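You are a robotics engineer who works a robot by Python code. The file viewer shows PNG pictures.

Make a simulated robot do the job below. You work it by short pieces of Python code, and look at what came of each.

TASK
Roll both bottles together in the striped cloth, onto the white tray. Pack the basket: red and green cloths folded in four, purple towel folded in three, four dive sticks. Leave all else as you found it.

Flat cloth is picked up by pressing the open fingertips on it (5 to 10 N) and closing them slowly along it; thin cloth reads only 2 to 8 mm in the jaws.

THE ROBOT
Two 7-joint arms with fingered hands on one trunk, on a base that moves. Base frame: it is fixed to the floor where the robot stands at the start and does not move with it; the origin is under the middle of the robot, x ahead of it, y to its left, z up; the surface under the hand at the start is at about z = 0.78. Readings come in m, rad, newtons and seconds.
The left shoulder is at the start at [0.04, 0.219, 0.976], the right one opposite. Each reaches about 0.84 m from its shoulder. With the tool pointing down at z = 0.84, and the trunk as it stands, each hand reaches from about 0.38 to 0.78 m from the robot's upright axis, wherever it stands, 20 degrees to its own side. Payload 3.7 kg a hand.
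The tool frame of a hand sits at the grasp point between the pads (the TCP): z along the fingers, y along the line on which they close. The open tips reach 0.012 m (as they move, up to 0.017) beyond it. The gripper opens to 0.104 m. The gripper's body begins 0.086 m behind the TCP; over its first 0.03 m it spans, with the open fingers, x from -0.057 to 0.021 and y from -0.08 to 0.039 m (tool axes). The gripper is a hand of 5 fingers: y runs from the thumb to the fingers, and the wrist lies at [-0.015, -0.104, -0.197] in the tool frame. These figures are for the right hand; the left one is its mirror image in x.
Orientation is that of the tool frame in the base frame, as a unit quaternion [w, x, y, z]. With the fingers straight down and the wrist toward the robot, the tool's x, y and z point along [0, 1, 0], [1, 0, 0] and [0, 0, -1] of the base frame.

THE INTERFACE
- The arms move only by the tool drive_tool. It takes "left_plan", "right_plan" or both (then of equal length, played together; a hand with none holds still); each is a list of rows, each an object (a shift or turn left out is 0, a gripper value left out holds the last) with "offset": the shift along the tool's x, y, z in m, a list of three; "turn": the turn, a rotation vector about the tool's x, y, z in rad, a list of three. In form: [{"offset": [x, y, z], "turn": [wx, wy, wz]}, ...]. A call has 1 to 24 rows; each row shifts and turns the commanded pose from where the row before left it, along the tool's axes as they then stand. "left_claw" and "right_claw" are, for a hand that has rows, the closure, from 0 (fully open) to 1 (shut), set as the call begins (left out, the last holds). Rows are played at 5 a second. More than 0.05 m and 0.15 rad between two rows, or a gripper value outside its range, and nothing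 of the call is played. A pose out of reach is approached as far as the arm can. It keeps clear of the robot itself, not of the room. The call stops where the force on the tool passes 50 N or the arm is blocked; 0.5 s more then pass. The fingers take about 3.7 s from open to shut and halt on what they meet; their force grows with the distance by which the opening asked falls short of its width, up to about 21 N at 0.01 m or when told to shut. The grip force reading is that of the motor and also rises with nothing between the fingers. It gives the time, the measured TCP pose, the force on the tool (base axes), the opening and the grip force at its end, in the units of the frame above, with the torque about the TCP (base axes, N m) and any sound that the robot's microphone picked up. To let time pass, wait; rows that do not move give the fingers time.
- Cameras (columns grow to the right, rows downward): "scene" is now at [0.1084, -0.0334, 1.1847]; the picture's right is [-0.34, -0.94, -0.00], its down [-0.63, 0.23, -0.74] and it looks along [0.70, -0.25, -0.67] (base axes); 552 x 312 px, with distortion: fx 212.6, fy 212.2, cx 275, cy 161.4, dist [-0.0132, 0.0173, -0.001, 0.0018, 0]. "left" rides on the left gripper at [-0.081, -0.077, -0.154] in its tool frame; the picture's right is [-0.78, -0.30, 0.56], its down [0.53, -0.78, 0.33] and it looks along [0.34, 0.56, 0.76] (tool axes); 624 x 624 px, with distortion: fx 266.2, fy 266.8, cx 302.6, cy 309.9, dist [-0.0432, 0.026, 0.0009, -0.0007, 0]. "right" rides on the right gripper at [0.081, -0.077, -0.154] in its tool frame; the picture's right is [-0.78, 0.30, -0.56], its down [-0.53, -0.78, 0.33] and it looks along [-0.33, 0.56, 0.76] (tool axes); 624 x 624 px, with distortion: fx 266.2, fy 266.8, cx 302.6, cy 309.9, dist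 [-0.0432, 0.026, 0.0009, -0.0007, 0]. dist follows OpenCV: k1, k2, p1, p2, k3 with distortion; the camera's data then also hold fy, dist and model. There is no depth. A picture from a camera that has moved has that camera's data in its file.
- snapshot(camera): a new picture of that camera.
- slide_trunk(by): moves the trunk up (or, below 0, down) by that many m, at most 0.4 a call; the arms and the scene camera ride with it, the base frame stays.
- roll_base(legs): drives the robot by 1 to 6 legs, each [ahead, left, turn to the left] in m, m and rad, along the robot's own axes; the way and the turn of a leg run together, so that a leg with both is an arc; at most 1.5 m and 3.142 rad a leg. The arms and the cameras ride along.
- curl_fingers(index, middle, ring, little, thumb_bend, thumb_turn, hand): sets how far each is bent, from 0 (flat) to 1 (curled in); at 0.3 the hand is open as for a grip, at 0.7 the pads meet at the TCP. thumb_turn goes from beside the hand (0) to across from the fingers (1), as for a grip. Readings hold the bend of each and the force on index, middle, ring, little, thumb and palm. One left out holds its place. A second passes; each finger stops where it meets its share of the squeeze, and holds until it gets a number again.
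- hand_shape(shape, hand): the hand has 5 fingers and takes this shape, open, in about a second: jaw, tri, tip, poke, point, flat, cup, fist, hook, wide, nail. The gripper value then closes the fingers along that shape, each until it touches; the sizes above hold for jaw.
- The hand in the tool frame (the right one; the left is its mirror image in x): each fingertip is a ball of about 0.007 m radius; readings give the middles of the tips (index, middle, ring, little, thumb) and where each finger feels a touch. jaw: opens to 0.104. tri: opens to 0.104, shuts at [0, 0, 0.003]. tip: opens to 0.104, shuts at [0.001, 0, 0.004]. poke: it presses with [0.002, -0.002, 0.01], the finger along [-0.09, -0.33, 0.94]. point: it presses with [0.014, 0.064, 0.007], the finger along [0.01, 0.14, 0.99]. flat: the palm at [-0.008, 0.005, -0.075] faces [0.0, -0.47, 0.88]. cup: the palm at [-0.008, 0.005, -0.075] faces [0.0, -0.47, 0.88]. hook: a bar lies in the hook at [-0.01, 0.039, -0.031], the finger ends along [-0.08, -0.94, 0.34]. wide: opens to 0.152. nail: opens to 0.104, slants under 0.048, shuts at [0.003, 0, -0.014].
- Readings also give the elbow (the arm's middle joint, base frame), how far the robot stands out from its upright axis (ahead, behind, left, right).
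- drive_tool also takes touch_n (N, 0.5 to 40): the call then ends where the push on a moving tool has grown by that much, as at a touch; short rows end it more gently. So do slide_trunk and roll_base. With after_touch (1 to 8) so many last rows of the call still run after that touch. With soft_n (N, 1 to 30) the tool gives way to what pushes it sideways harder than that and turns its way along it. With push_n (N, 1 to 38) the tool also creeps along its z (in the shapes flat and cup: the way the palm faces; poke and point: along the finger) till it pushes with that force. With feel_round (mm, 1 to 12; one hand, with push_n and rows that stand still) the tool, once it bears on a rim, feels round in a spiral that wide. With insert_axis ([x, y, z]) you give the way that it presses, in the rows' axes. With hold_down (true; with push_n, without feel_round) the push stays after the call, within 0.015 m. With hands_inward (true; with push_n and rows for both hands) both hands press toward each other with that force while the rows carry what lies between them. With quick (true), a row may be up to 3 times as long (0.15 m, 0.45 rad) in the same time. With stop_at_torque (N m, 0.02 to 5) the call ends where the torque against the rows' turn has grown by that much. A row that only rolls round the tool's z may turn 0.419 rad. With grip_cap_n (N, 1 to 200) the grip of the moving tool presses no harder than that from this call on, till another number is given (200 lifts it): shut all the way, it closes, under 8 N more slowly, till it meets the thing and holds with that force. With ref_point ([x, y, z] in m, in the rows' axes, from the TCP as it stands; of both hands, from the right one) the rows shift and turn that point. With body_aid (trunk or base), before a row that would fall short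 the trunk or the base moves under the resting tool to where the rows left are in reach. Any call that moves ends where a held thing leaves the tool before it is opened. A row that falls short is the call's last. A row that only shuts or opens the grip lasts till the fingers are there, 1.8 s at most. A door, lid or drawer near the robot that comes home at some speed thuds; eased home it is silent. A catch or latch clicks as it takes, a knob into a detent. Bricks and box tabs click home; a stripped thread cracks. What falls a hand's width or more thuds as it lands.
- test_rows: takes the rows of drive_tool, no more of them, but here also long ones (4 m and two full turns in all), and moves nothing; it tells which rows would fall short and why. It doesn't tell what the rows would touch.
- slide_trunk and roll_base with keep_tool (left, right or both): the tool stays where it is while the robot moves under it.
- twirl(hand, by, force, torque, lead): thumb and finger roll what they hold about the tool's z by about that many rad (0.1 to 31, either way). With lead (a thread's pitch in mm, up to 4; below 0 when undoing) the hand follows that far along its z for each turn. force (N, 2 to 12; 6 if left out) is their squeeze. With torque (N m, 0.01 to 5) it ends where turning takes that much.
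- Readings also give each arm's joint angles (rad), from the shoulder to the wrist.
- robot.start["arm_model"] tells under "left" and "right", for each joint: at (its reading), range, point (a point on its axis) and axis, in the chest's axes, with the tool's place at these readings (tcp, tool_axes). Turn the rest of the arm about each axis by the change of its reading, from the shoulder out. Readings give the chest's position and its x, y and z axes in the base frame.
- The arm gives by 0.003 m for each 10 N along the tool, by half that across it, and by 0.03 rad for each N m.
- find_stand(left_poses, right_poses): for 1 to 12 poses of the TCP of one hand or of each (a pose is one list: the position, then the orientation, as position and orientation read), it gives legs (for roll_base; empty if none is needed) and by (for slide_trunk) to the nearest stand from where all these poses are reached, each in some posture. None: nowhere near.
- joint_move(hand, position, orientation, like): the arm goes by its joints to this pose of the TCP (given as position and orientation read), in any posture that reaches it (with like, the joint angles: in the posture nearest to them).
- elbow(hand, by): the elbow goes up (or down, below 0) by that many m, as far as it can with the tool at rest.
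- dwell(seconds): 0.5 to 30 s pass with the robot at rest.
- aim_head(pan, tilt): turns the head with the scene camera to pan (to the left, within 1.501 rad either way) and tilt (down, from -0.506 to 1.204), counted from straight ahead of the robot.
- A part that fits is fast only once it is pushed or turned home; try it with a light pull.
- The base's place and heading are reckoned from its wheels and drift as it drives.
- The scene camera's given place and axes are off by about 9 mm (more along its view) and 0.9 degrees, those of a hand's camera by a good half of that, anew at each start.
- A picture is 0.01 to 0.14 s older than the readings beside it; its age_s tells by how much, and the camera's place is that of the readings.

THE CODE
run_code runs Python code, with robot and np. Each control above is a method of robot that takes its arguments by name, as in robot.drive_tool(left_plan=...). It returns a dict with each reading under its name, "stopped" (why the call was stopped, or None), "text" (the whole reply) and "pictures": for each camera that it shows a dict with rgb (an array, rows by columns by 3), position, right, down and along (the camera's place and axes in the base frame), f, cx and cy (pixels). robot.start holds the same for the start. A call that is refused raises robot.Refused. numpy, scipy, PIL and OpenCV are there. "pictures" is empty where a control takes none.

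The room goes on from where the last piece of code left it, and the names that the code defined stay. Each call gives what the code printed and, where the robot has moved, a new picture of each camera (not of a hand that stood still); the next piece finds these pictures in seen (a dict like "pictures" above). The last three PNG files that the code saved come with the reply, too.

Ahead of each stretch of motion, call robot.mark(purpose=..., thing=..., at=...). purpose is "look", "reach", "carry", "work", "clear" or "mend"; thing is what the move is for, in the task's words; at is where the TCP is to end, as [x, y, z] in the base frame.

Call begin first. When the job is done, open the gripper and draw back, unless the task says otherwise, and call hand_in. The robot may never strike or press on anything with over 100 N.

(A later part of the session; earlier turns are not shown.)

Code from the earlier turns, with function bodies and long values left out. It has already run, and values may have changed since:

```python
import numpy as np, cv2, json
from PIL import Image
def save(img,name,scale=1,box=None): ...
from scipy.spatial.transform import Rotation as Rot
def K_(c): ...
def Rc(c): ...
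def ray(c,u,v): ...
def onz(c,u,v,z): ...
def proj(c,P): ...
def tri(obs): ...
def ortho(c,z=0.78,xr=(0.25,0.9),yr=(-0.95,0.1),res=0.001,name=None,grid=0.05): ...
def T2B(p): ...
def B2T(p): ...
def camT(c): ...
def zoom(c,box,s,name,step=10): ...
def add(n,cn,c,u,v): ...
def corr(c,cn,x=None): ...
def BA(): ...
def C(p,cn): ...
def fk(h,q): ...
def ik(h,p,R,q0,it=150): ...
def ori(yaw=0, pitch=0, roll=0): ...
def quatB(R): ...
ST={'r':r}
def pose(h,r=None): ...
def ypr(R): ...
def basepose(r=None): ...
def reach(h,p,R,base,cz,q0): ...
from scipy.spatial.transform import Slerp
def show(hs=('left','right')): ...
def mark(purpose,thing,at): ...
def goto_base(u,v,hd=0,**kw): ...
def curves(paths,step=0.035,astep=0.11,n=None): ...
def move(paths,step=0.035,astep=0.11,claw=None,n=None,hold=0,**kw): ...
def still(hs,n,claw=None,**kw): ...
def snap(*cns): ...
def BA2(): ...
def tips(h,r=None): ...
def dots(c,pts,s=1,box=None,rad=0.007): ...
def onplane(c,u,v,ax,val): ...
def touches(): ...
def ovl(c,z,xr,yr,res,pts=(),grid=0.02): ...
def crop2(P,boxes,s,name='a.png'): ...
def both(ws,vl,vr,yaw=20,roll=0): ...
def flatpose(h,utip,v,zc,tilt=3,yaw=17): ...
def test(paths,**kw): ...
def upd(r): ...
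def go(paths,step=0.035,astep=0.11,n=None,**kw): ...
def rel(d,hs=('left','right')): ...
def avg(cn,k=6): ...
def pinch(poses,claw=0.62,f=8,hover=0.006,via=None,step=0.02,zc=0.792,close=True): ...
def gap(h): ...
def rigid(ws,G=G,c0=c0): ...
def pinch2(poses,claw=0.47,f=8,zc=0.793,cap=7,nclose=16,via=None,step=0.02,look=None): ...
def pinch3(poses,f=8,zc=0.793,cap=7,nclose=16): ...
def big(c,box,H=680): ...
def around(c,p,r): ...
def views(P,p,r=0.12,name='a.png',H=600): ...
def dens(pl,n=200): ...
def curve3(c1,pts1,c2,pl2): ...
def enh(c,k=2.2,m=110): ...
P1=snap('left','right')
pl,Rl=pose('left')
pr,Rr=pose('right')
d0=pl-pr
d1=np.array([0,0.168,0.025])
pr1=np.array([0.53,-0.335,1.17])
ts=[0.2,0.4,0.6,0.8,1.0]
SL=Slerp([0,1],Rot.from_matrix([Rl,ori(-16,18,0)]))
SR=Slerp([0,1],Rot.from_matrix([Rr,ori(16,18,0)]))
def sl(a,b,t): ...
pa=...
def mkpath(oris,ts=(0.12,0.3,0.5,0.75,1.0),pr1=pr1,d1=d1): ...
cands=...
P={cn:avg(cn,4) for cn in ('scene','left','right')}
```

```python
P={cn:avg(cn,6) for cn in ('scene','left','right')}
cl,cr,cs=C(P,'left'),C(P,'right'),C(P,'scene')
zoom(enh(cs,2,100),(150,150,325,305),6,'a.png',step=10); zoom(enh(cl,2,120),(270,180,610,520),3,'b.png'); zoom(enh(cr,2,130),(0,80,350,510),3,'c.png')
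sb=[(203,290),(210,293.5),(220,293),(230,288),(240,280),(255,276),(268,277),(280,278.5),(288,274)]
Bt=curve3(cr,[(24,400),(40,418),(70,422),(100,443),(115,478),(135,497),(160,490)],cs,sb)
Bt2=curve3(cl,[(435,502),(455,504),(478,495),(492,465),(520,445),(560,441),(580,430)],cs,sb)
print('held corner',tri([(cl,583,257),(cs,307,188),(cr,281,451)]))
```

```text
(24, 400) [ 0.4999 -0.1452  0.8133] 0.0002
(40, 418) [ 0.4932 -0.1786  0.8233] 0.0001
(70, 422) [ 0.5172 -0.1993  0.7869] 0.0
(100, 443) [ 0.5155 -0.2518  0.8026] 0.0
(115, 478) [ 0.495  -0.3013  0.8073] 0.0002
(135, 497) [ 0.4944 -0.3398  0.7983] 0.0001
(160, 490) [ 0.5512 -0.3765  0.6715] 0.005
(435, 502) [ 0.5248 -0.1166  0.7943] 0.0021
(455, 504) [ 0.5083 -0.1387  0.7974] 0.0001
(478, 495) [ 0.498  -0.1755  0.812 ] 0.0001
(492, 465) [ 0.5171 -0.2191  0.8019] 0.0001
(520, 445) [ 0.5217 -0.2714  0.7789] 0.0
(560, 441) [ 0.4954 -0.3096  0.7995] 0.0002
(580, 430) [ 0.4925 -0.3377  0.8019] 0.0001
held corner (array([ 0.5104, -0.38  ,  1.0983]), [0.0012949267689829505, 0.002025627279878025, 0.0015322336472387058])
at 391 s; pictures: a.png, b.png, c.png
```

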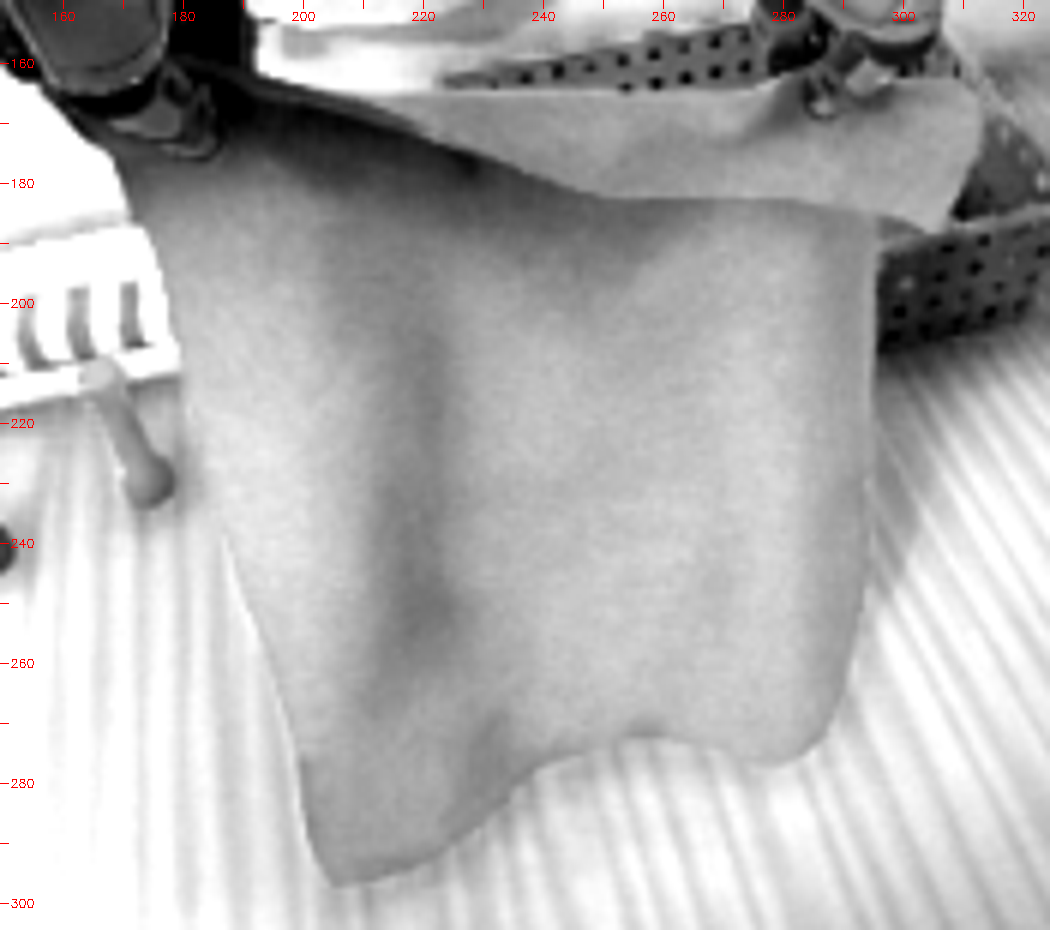

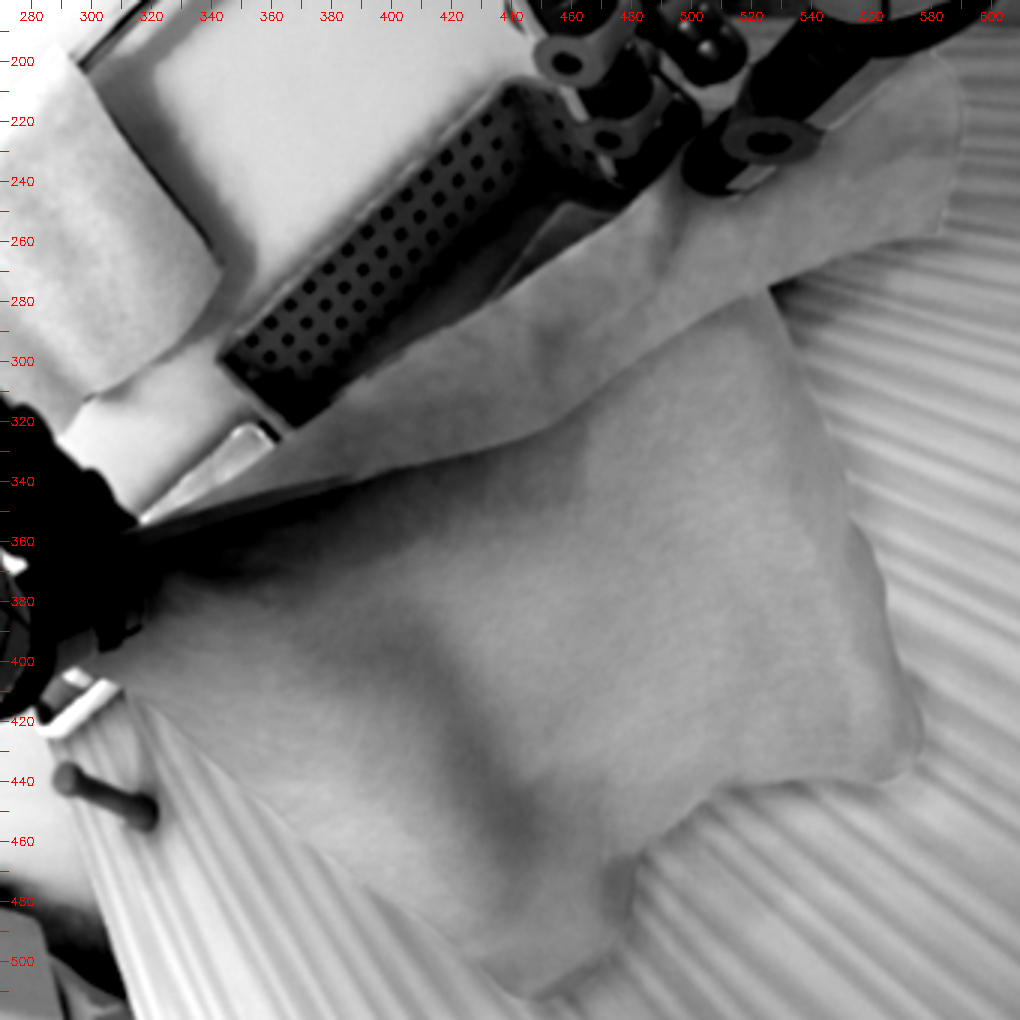

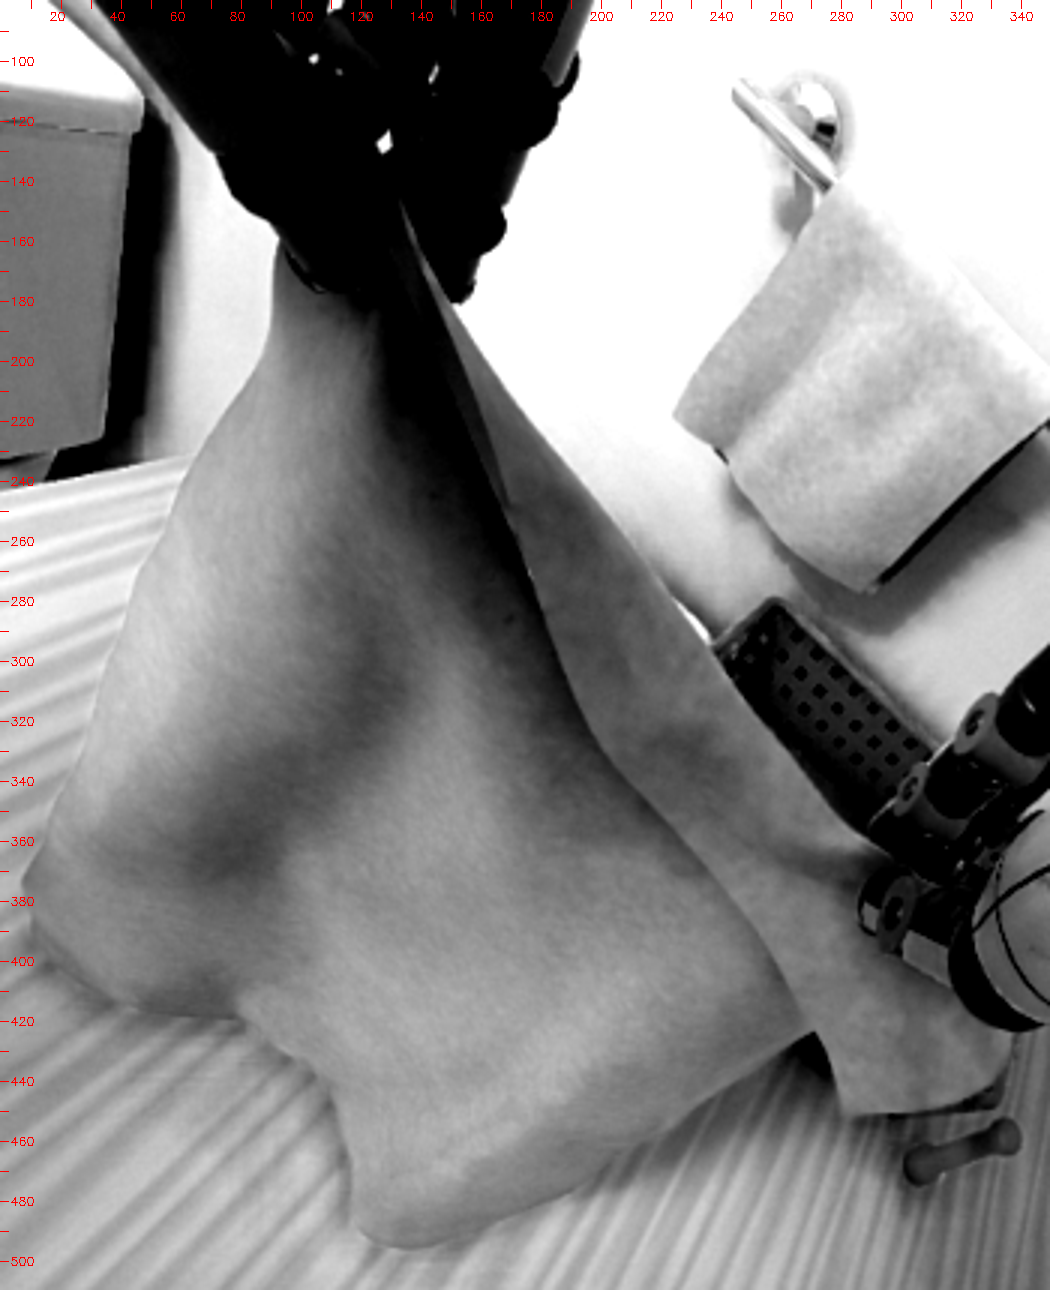

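```python
mark('work','purple towel',[0.47,-0.385,1.18])
pa={'left':[([0.47,-0.209,1.205],ori(-21,2,0))],'right':[([0.47,-0.385,1.18],ori(4,2,0))]}
print(test(pa,step=0.012,astep=0.05))
go(pa,step=0.012,astep=0.05,hold=3)
show(); print(gap('left'),gap('right'))
upd(robot.aim_head(pan=-0.3,tilt=0.9))
P={cn:avg(cn,3) for cn in ('scene','left','right')}
save(P['scene']['rgb'],'a.png',2.4)
```

```text
True
left [ 0.4699 -0.2096  1.2044] [-21.    2.2   0.2] F [ 0.6  0.2 -0.1] w 0.0 g 12.7 ff [0.1, 0.0, 0.0, 0.0, 0.0, 0.0] q [2.611, 0.374, -1.819, 2.019, 1.861, -1.105, 1.274] el [0.31 0.13 1.44]
right [ 0.4703 -0.3865  1.1795] [ 4.4  1.8 -0.2] F [-0.   0.6 -0.6] w 0.0 g 12.1 ff [0.0, 0.0, 0.0, 0.0, 0.0, 0.0] q [2.135, 1.075, -1.337, 2.314, 1.635, -1.665, 1.175] el [ 0.3  -0.68  1.27]
base [ 0.1172 -0.1851  0.0003] chest z 1.1777 t 392.8 out [0.4, 0.33, 0.38, 0.56]
0.0139 0.0155
at 394 s; pictures: scene, right, left, a.png
```

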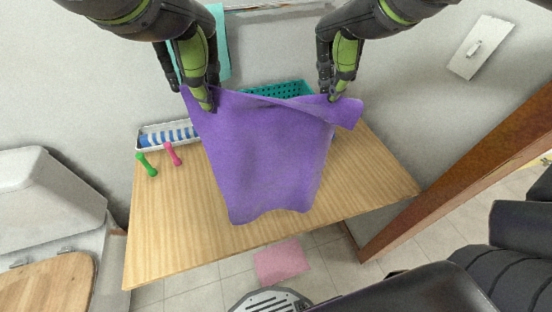

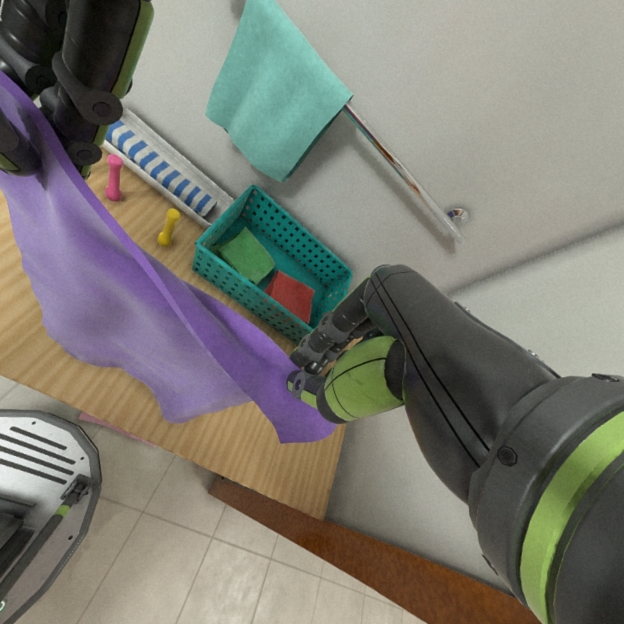

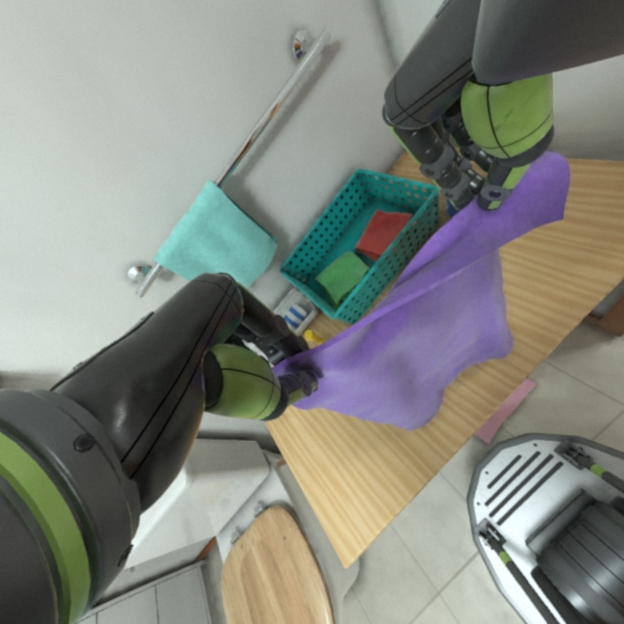

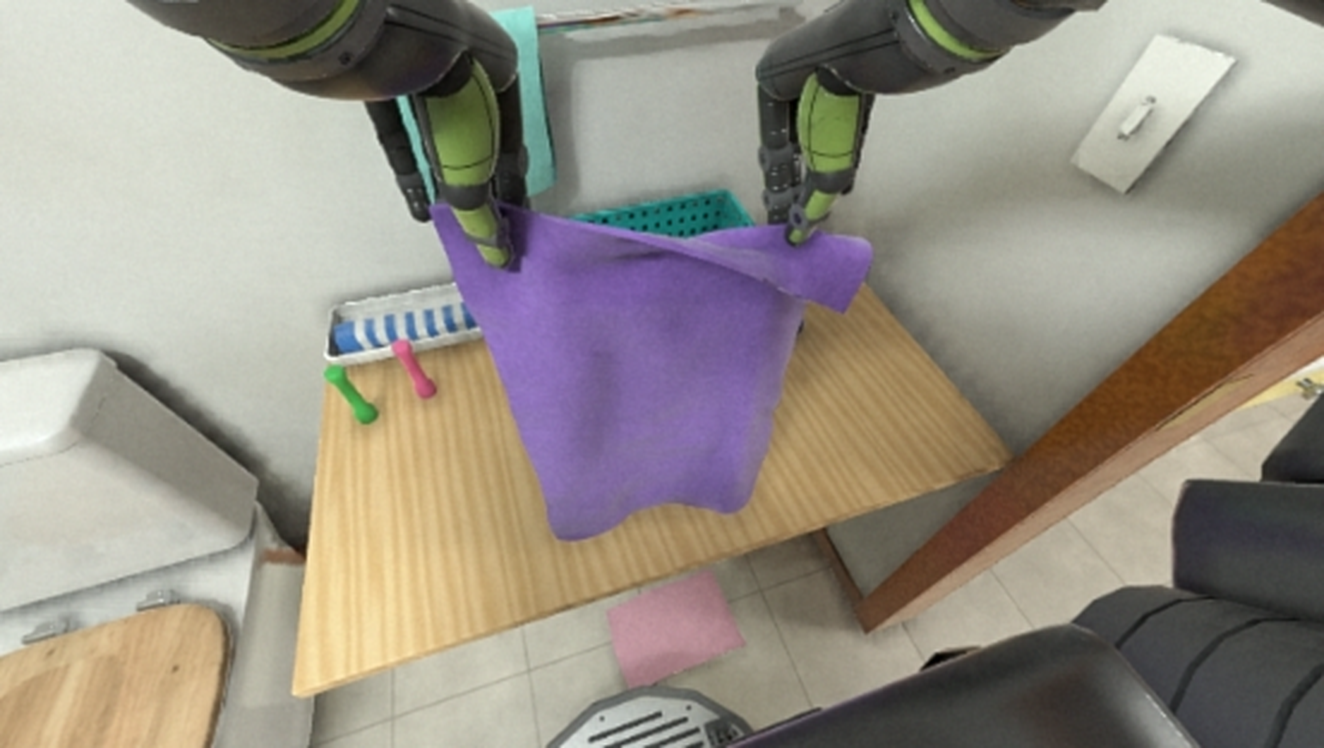

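```python
_=avg('scene',3)
P={cn:avg(cn,4) for cn in ('scene','left','right')}
cl,cr,cs=C(P,'left'),C(P,'right'),C(P,'scene')
def purple(c):
    x=np.asarray(c['rgb'],float); return ((x[...,2]-x[...,1])>25)&((x[...,0]-x[...,1])>5)
def carve(cams,ur,vr,zr,res=0.004):
    U,V,Z=np.meshgrid(np.arange(*ur,res),np.arange(*vr,res),np.arange(*zr,res),indexing='ij'); Pt=np.stack([U.ravel(),V.ravel(),Z.ravel()],1); ok=np.ones(len(Pt),bool)
    for c in cams:
        m=cv2.dilate(purple(c).astype(np.uint8),np.ones((2,2),np.uint8)); uv=np.round(proj(c,Pt)).astype(int); ins=(uv[:,0]>=0)&(uv[:,0]<m.shape[1])&(uv[:,1]>=0)&(uv[:,1]<m.shape[0])
        o=np.zeros(len(Pt),bool); o[ins]=m[uv[ins,1],uv[ins,0]]>0; ok&=o
    return Pt[ok]
H=carve([cl,cr,cs],(0.40,0.58),(-0.50,-0.12),(0.776,0.95))
for v0 in np.arange(-0.44,-0.15,0.02):
    s=H[np.abs(H[:,1]-v0)<0.0025]
    if len(s): zm=s[:,2].min(); print(round(v0,2),'lowest z',round(zm,3),'u',s[s[:,2]<zm+0.005][:,0].mean().round(3))
s=H[np.abs(H[:,2]-0.86)<0.003]; print(s[:,1].min(),s[:,1].max())
Image.fromarray(np.hstack([big(enh(cs,2,100),(205,160,335,235),450),big(enh(cl,2,130),(340,290,530,440),450),big(enh(cr,2,140),(20,290,260,440),450)])).save('a.png')
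```

```text
-0.44 lowest z 0.776 u 0.536
-0.42 lowest z 0.776 u 0.522
-0.4 lowest z 0.776 u 0.513
-0.38 lowest z 0.776 u 0.513
-0.36 lowest z 0.776 u 0.52
-0.34 lowest z 0.776 u 0.524
-0.32 lowest z 0.776 u 0.529
-0.3 lowest z 0.776 u 0.531
-0.28 lowest z 0.776 u 0.53
-0.26 lowest z 0.776 u 0.527
-0.24 lowest z 0.776 u 0.524
-0.22 lowest z 0.776 u 0.518
-0.2 lowest z 0.776 u 0.518
-0.18 lowest z 0.776 u 0.52
-0.16 lowest z 0.776 u 0.572
-0.5 -0.1599999999999997
at 397 s; pictures: none, as the robot has not moved
```

```python
G5={h:pose(h) for h in ('left','right')}; c5=G5['right'][0].copy()
def tw(u,z,pit,dv=0): return ([u,c5[1]+dv,z],0,pit)
def rigid2(ws,G=None,c=None):
    # hands keep their offset in the table frame; only their own orientation is pitched
    G=G or G5; c=c5 if c is None else c; out={h:[] for h in G}
    for w in ws:
        p,yaw,pit=w[:3]; off=w[3] if len(w)>3 else (0,0,0)
        Rm=Rot.from_euler('y',-pit,degrees=True).as_matrix()
        for h in G: out[h].append((np.array(p)+(G[h][0]-c)+(np.array(off) if h=='left' else 0),Rm@G[h][1]))
    return out
mark('work','purple towel, fold in three',[0.64,c5[1],1.025])
ws=[tw(0.485,1.158,-2),tw(0.53,1.14,-6),tw(0.58,1.11,-8),tw(0.62,1.07,-8),tw(0.64,1.027,-6)]
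go(rigid2(ws),step=[0.016,0.018,0.018,0.016,0.014])
show(); print(gap('left'),gap('right'))
P={cn:avg(cn,3) for cn in ('scene','left','right')}
Image.fromarray(np.hstack([ovl(C(P,h),0.781,(0.42,0.70),(-0.50,-0.10),0.0007) for h in ('left','right','scene')])).save('b.png')
```

```text
left [ 0.6389 -0.2096  1.0514] [-21.2  -3.6  -2. ] F [ 0.5 -0.  -0.3] w 0.0 g 12.0 ff [0.0, 0.1, 0.0, 0.0, 0.1, 0.0] q [2.133, 0.25, -2.061, 1.62, 1.623, -0.86, 1.038] el [0.42 0.09 1.34]
right [ 0.6411 -0.385   1.027 ] [ 4.2 -4.   0.5] F [-0.2  0.1 -0.3] w 0.0 g 12.1 ff [0.0, 0.0, 0.0, 0.0, 0.1, 0.0] q [1.712, 0.888, -1.573, 1.864, 1.227, -1.292, 0.958] el [ 0.37 -0.64  1.21]
base [ 0.1172 -0.1851  0.0003] chest z 1.1771 t 400.6 out [0.58, 0.33, 0.35, 0.52]
0.0134 0.0155
at 401 s; pictures: scene, right, left, b.png
```

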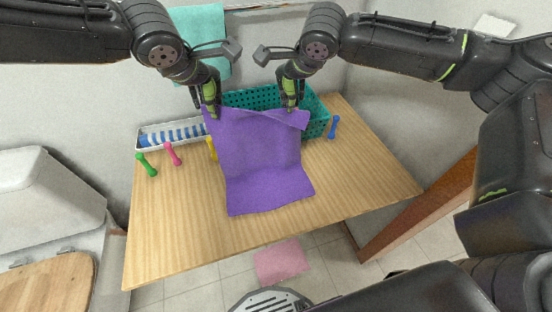

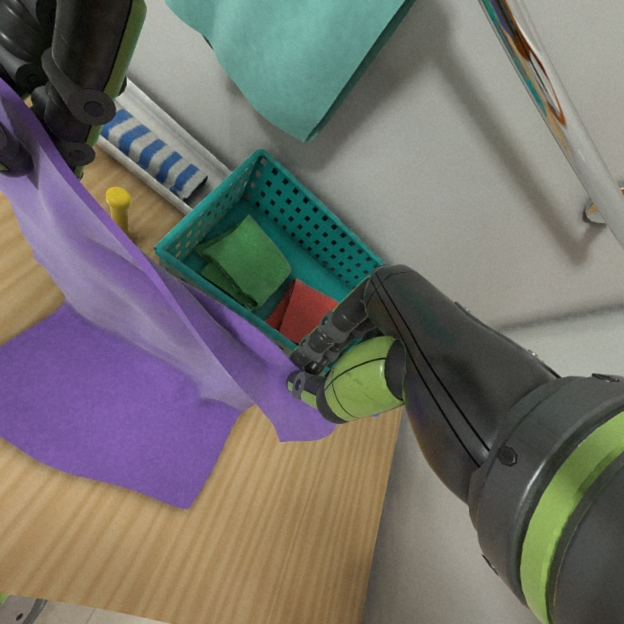

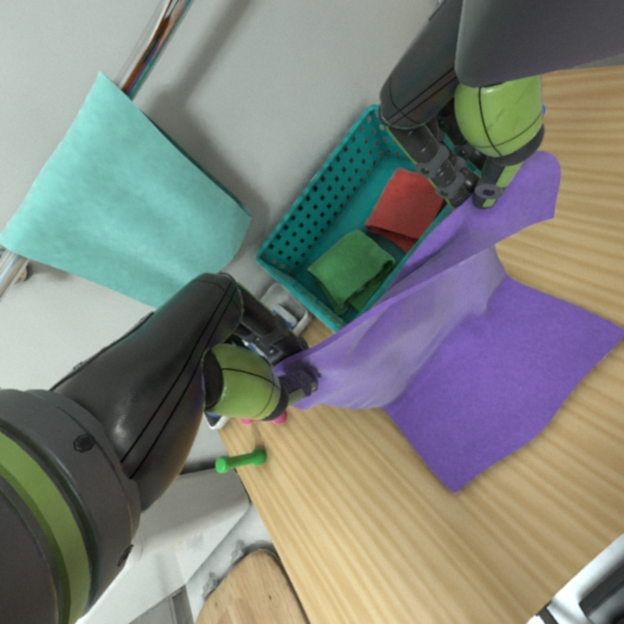

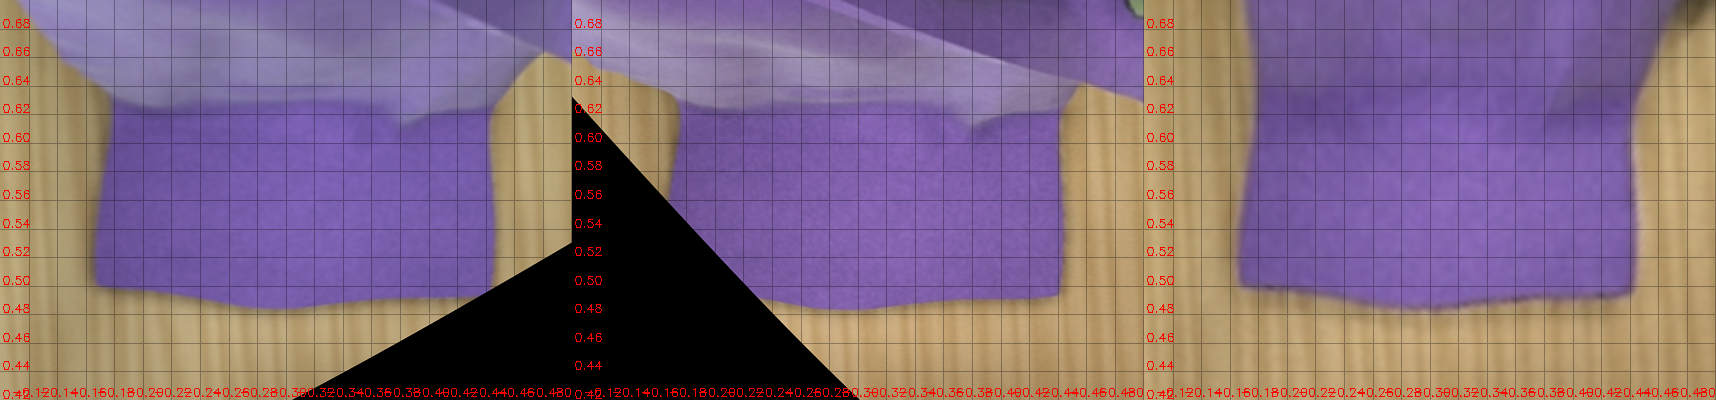

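```python
mark('work','purple towel, fold in three',[0.497,c5[1],0.887])
ws=[tw(0.626,1.008,-3),tw(0.575,0.958,3),tw(0.525,0.912,6),tw(0.497,0.888,5)]
go(rigid2(ws),step=0.014)
show(); print(gap('left'),gap('right'))
P={cn:avg(cn,3) for cn in ('scene','left','right')}
Image.fromarray(np.hstack([ovl(C(P,h),0.787,(0.42,0.70),(-0.50,-0.10),0.0007) for h in ('left','right','scene')])).save('b.png')
```

```text
left [ 0.4976 -0.21    0.9117] [-21.3   6.7   2.1] F [ 0.   0.  -0.5] w 0.0 g 12.2 ff [0.0, 0.0, 0.0, 0.0, 0.0, 0.1] q [1.806, 0.222, -2.094, 2.236, 0.653, -1.262, 1.941] el [0.46 0.09 1.24]
right [ 0.4963 -0.3863  0.8888] [ 3.7  6.6 -0.7] F [-0.4  0.7  0.2] w 0.0 g 12.0 ff [0.0, 0.0, 0.0, 0.1, 0.0, 0.0] q [1.347, 1.134, -1.824, 2.48, 0.367, -1.279, 1.531] el [ 0.3  -0.68  1.14]
base [ 0.1172 -0.1851  0.0003] chest z 1.177 t 404.5 out [0.43, 0.33, 0.34, 0.56]
0.0144 0.0155
at 405 s; pictures: scene, right, left, b.png
```

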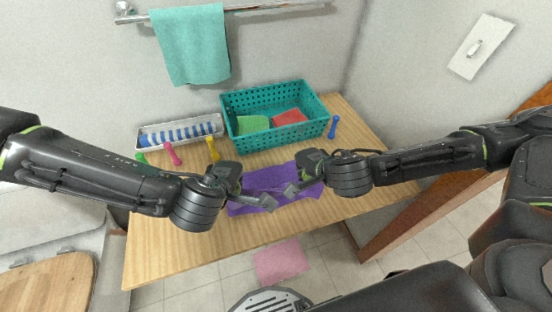

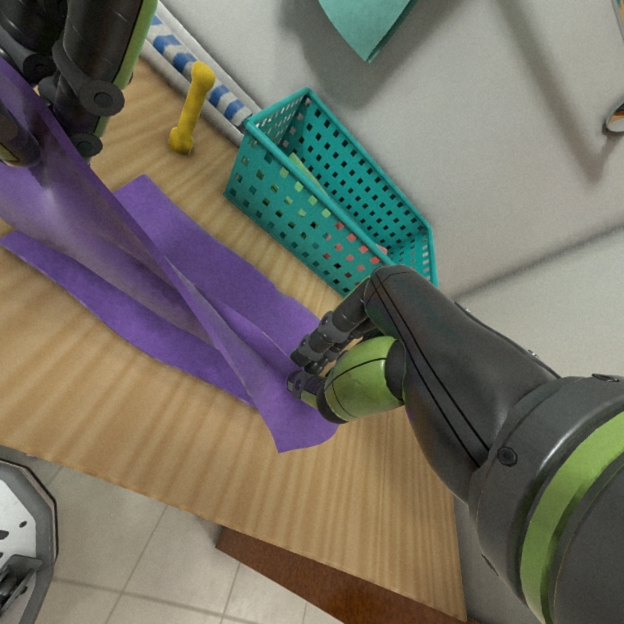

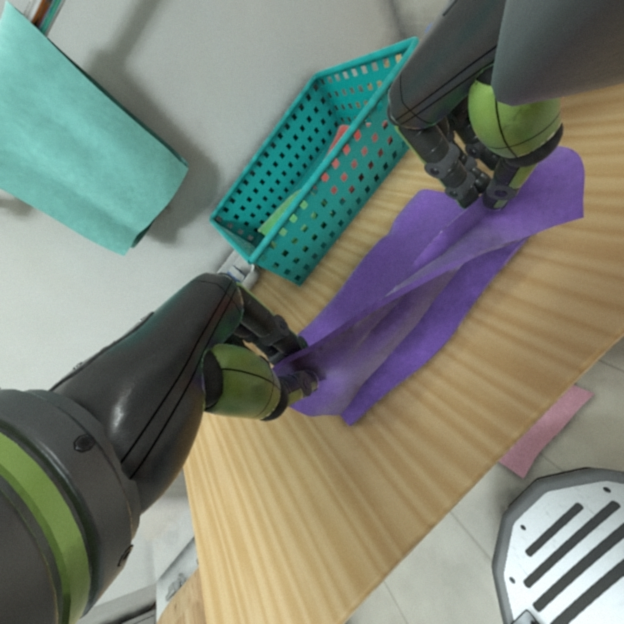

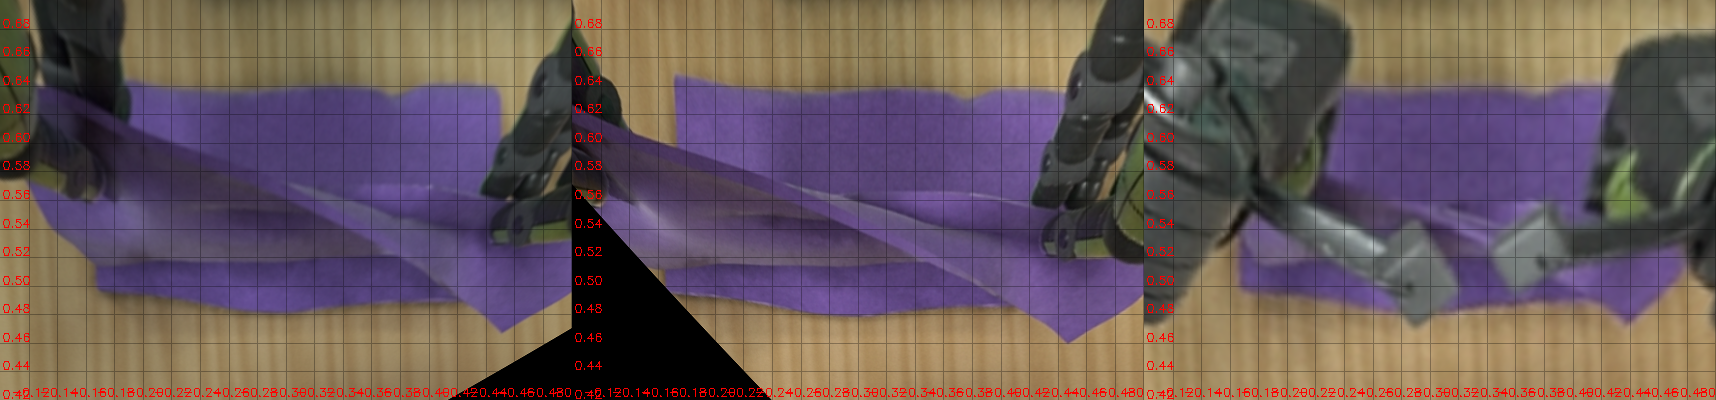

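```python
mark('work','purple towel, fold in three',[0.572,c5[1],0.813])
def tw2(u,z,pit,du,dz): return ([u,c5[1],z],0,pit,(du,0,dz))
ws=[tw2(0.495,0.879,3,0,0),tw2(0.508,0.864,-4,0.003,-0.003),tw2(0.54,0.838,-15,0.012,-0.011),tw2(0.572,0.814,-25,0.026,-0.024)]
go(rigid2(ws),step=0.011,astep=0.06)
show(); print(gap('left'),gap('right'))
P={cn:avg(cn,3) for cn in ('scene','left','right')}
Image.fromarray(np.hstack([ovl(C(P,h),0.792,(0.42,0.70),(-0.50,-0.10),0.0007) for h in ('left','right','scene')])).save('b.png')
```

```text
left [ 0.5983 -0.2095  0.814 ] [-22.6 -20.9  -9.6] F [-0.4 -0.5 -0.3] w 0.0 g 12.6 ff [0.0, 0.0, 0.1, 0.0, 0.1, 0.0] q [1.567, 0.204, -2.058, 1.41, 1.499, -0.794, 0.963] el [0.47 0.08 1.17]
right [ 0.5725 -0.3856  0.8137] [  4.4 -23.3   1.2] F [-0.5  0.4 -0.3] w 0.0 g 12.2 ff [0.0, 0.0, 0.1, 0.1, 0.0, 0.0] q [1.405, 0.822, -1.805, 1.761, 1.18, -1.091, 0.997] el [ 0.38 -0.62  1.14]
base [ 0.1172 -0.1851  0.0003] chest z 1.1768 t 408.0 out [0.56, 0.33, 0.34, 0.51]
0.0138 0.0155
at 408 s; pictures: scene, right, left, b.png
```

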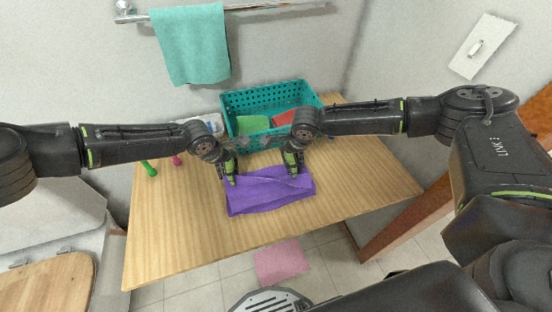

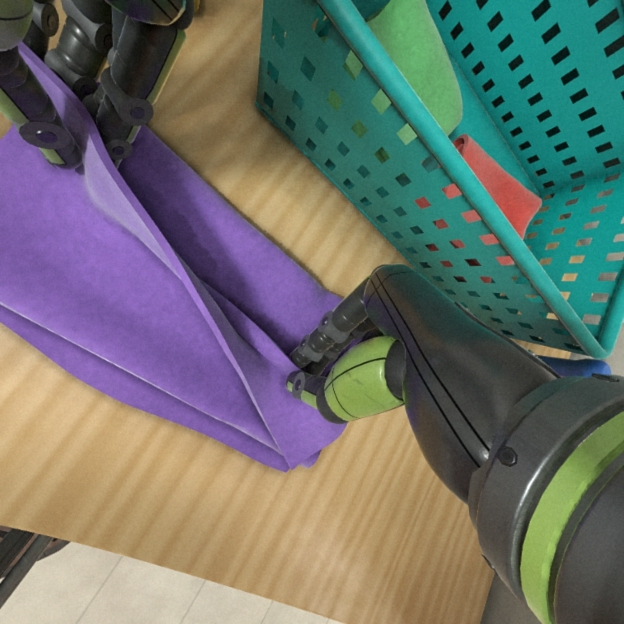

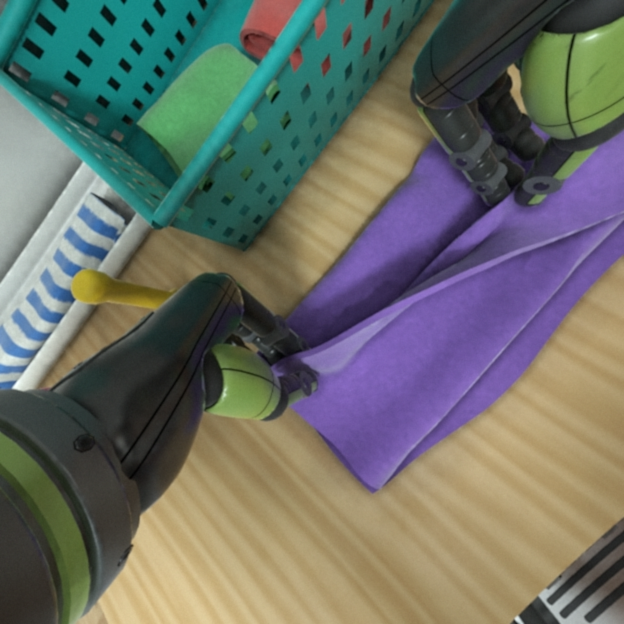

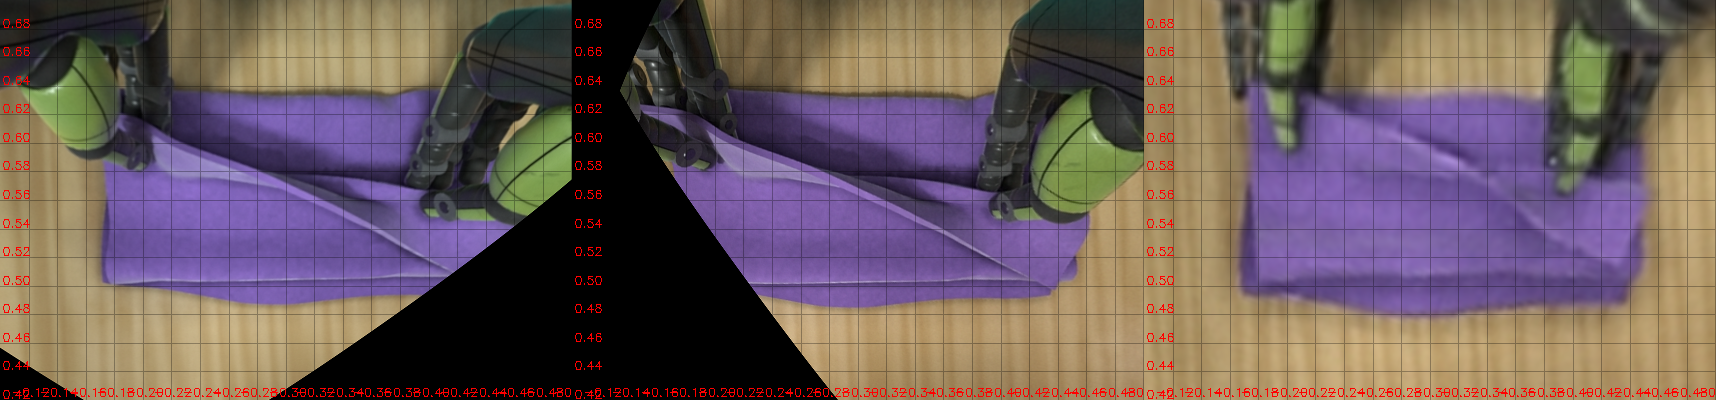

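```python
mark('clear','purple towel',[0.575,-0.386,0.865])
still(['right'],5,claw=0.62,grip_cap_n=200)
p,R=pose('right')
go({'right':[p+[0.003,0,0.02],(p+[0.003,-0.004,0.052],ori(4,-15,0))]},step=[0.008,0.015])
show(); print(gap('left'))
P={cn:avg(cn,3) for cn in ('scene','left','right')}
views(P,np.array([0.57,-0.35,0.80]),0.12,H=600)
```

```text
left [ 0.5985 -0.2092  0.8147] [-22.6 -20.8  -9.5] F [-0.1 -0.  -0.1] w 0.0 g 12.6 ff [0.0, 0.0, 0.1, 0.0, 0.0, 0.0] q [1.566, 0.204, -2.059, 1.408, 1.494, -0.792, 0.965] el [0.47 0.08 1.17]
right [ 0.5754 -0.3898  0.8657] [  3.9 -14.9   0. ] F [-0.6  0.2 -0.5] w 0.0409 g 0.1 ff [0.0, 0.0, 0.0, 0.0, 0.0, 0.0] q [1.492, 0.909, -1.787, 1.937, 1.066, -1.133, 1.101] el [ 0.37 -0.64  1.16]
base [ 0.1172 -0.1851  0.0003] chest z 1.1784 t 411.6 out [0.56, 0.33, 0.34, 0.53]
0.0138
at 412 s; pictures: scene, right, a.png
```

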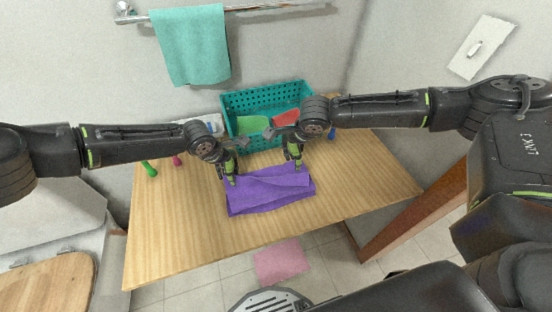

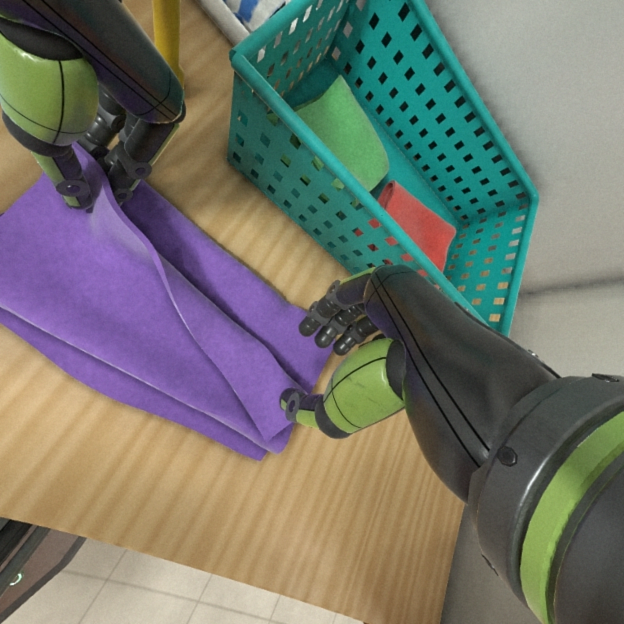

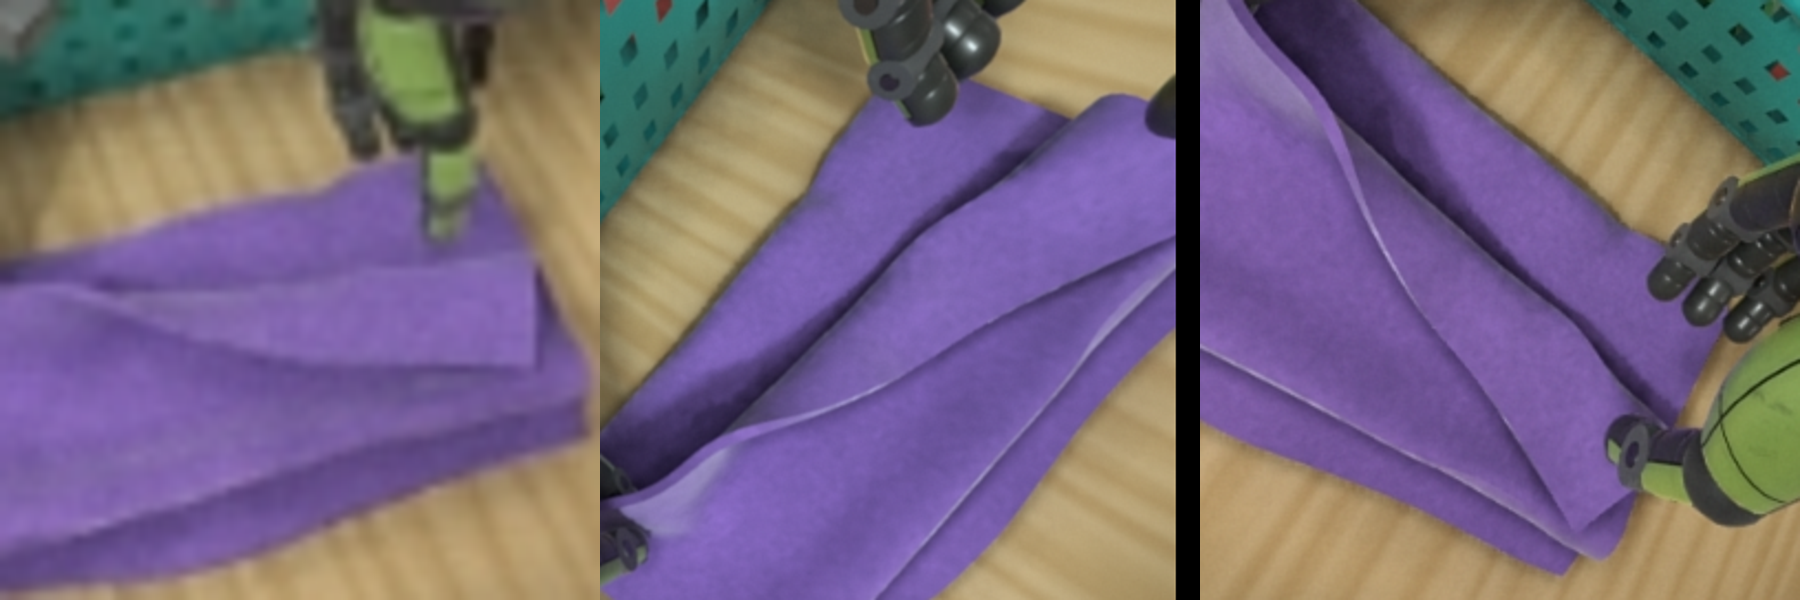

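```python
P={cn:avg(cn,6) for cn in ('scene','left','right')}
cl,cr,cs=C(P,'left'),C(P,'right'),C(P,'scene')
zoom(enh(cl,2.5,130),(290,150,624,420),4,'b.png'); zoom(enh(cr,2.5,130),(60,170,340,470),4,'c.png')
```

```text
at 412 s; pictures: b.png, c.png
```

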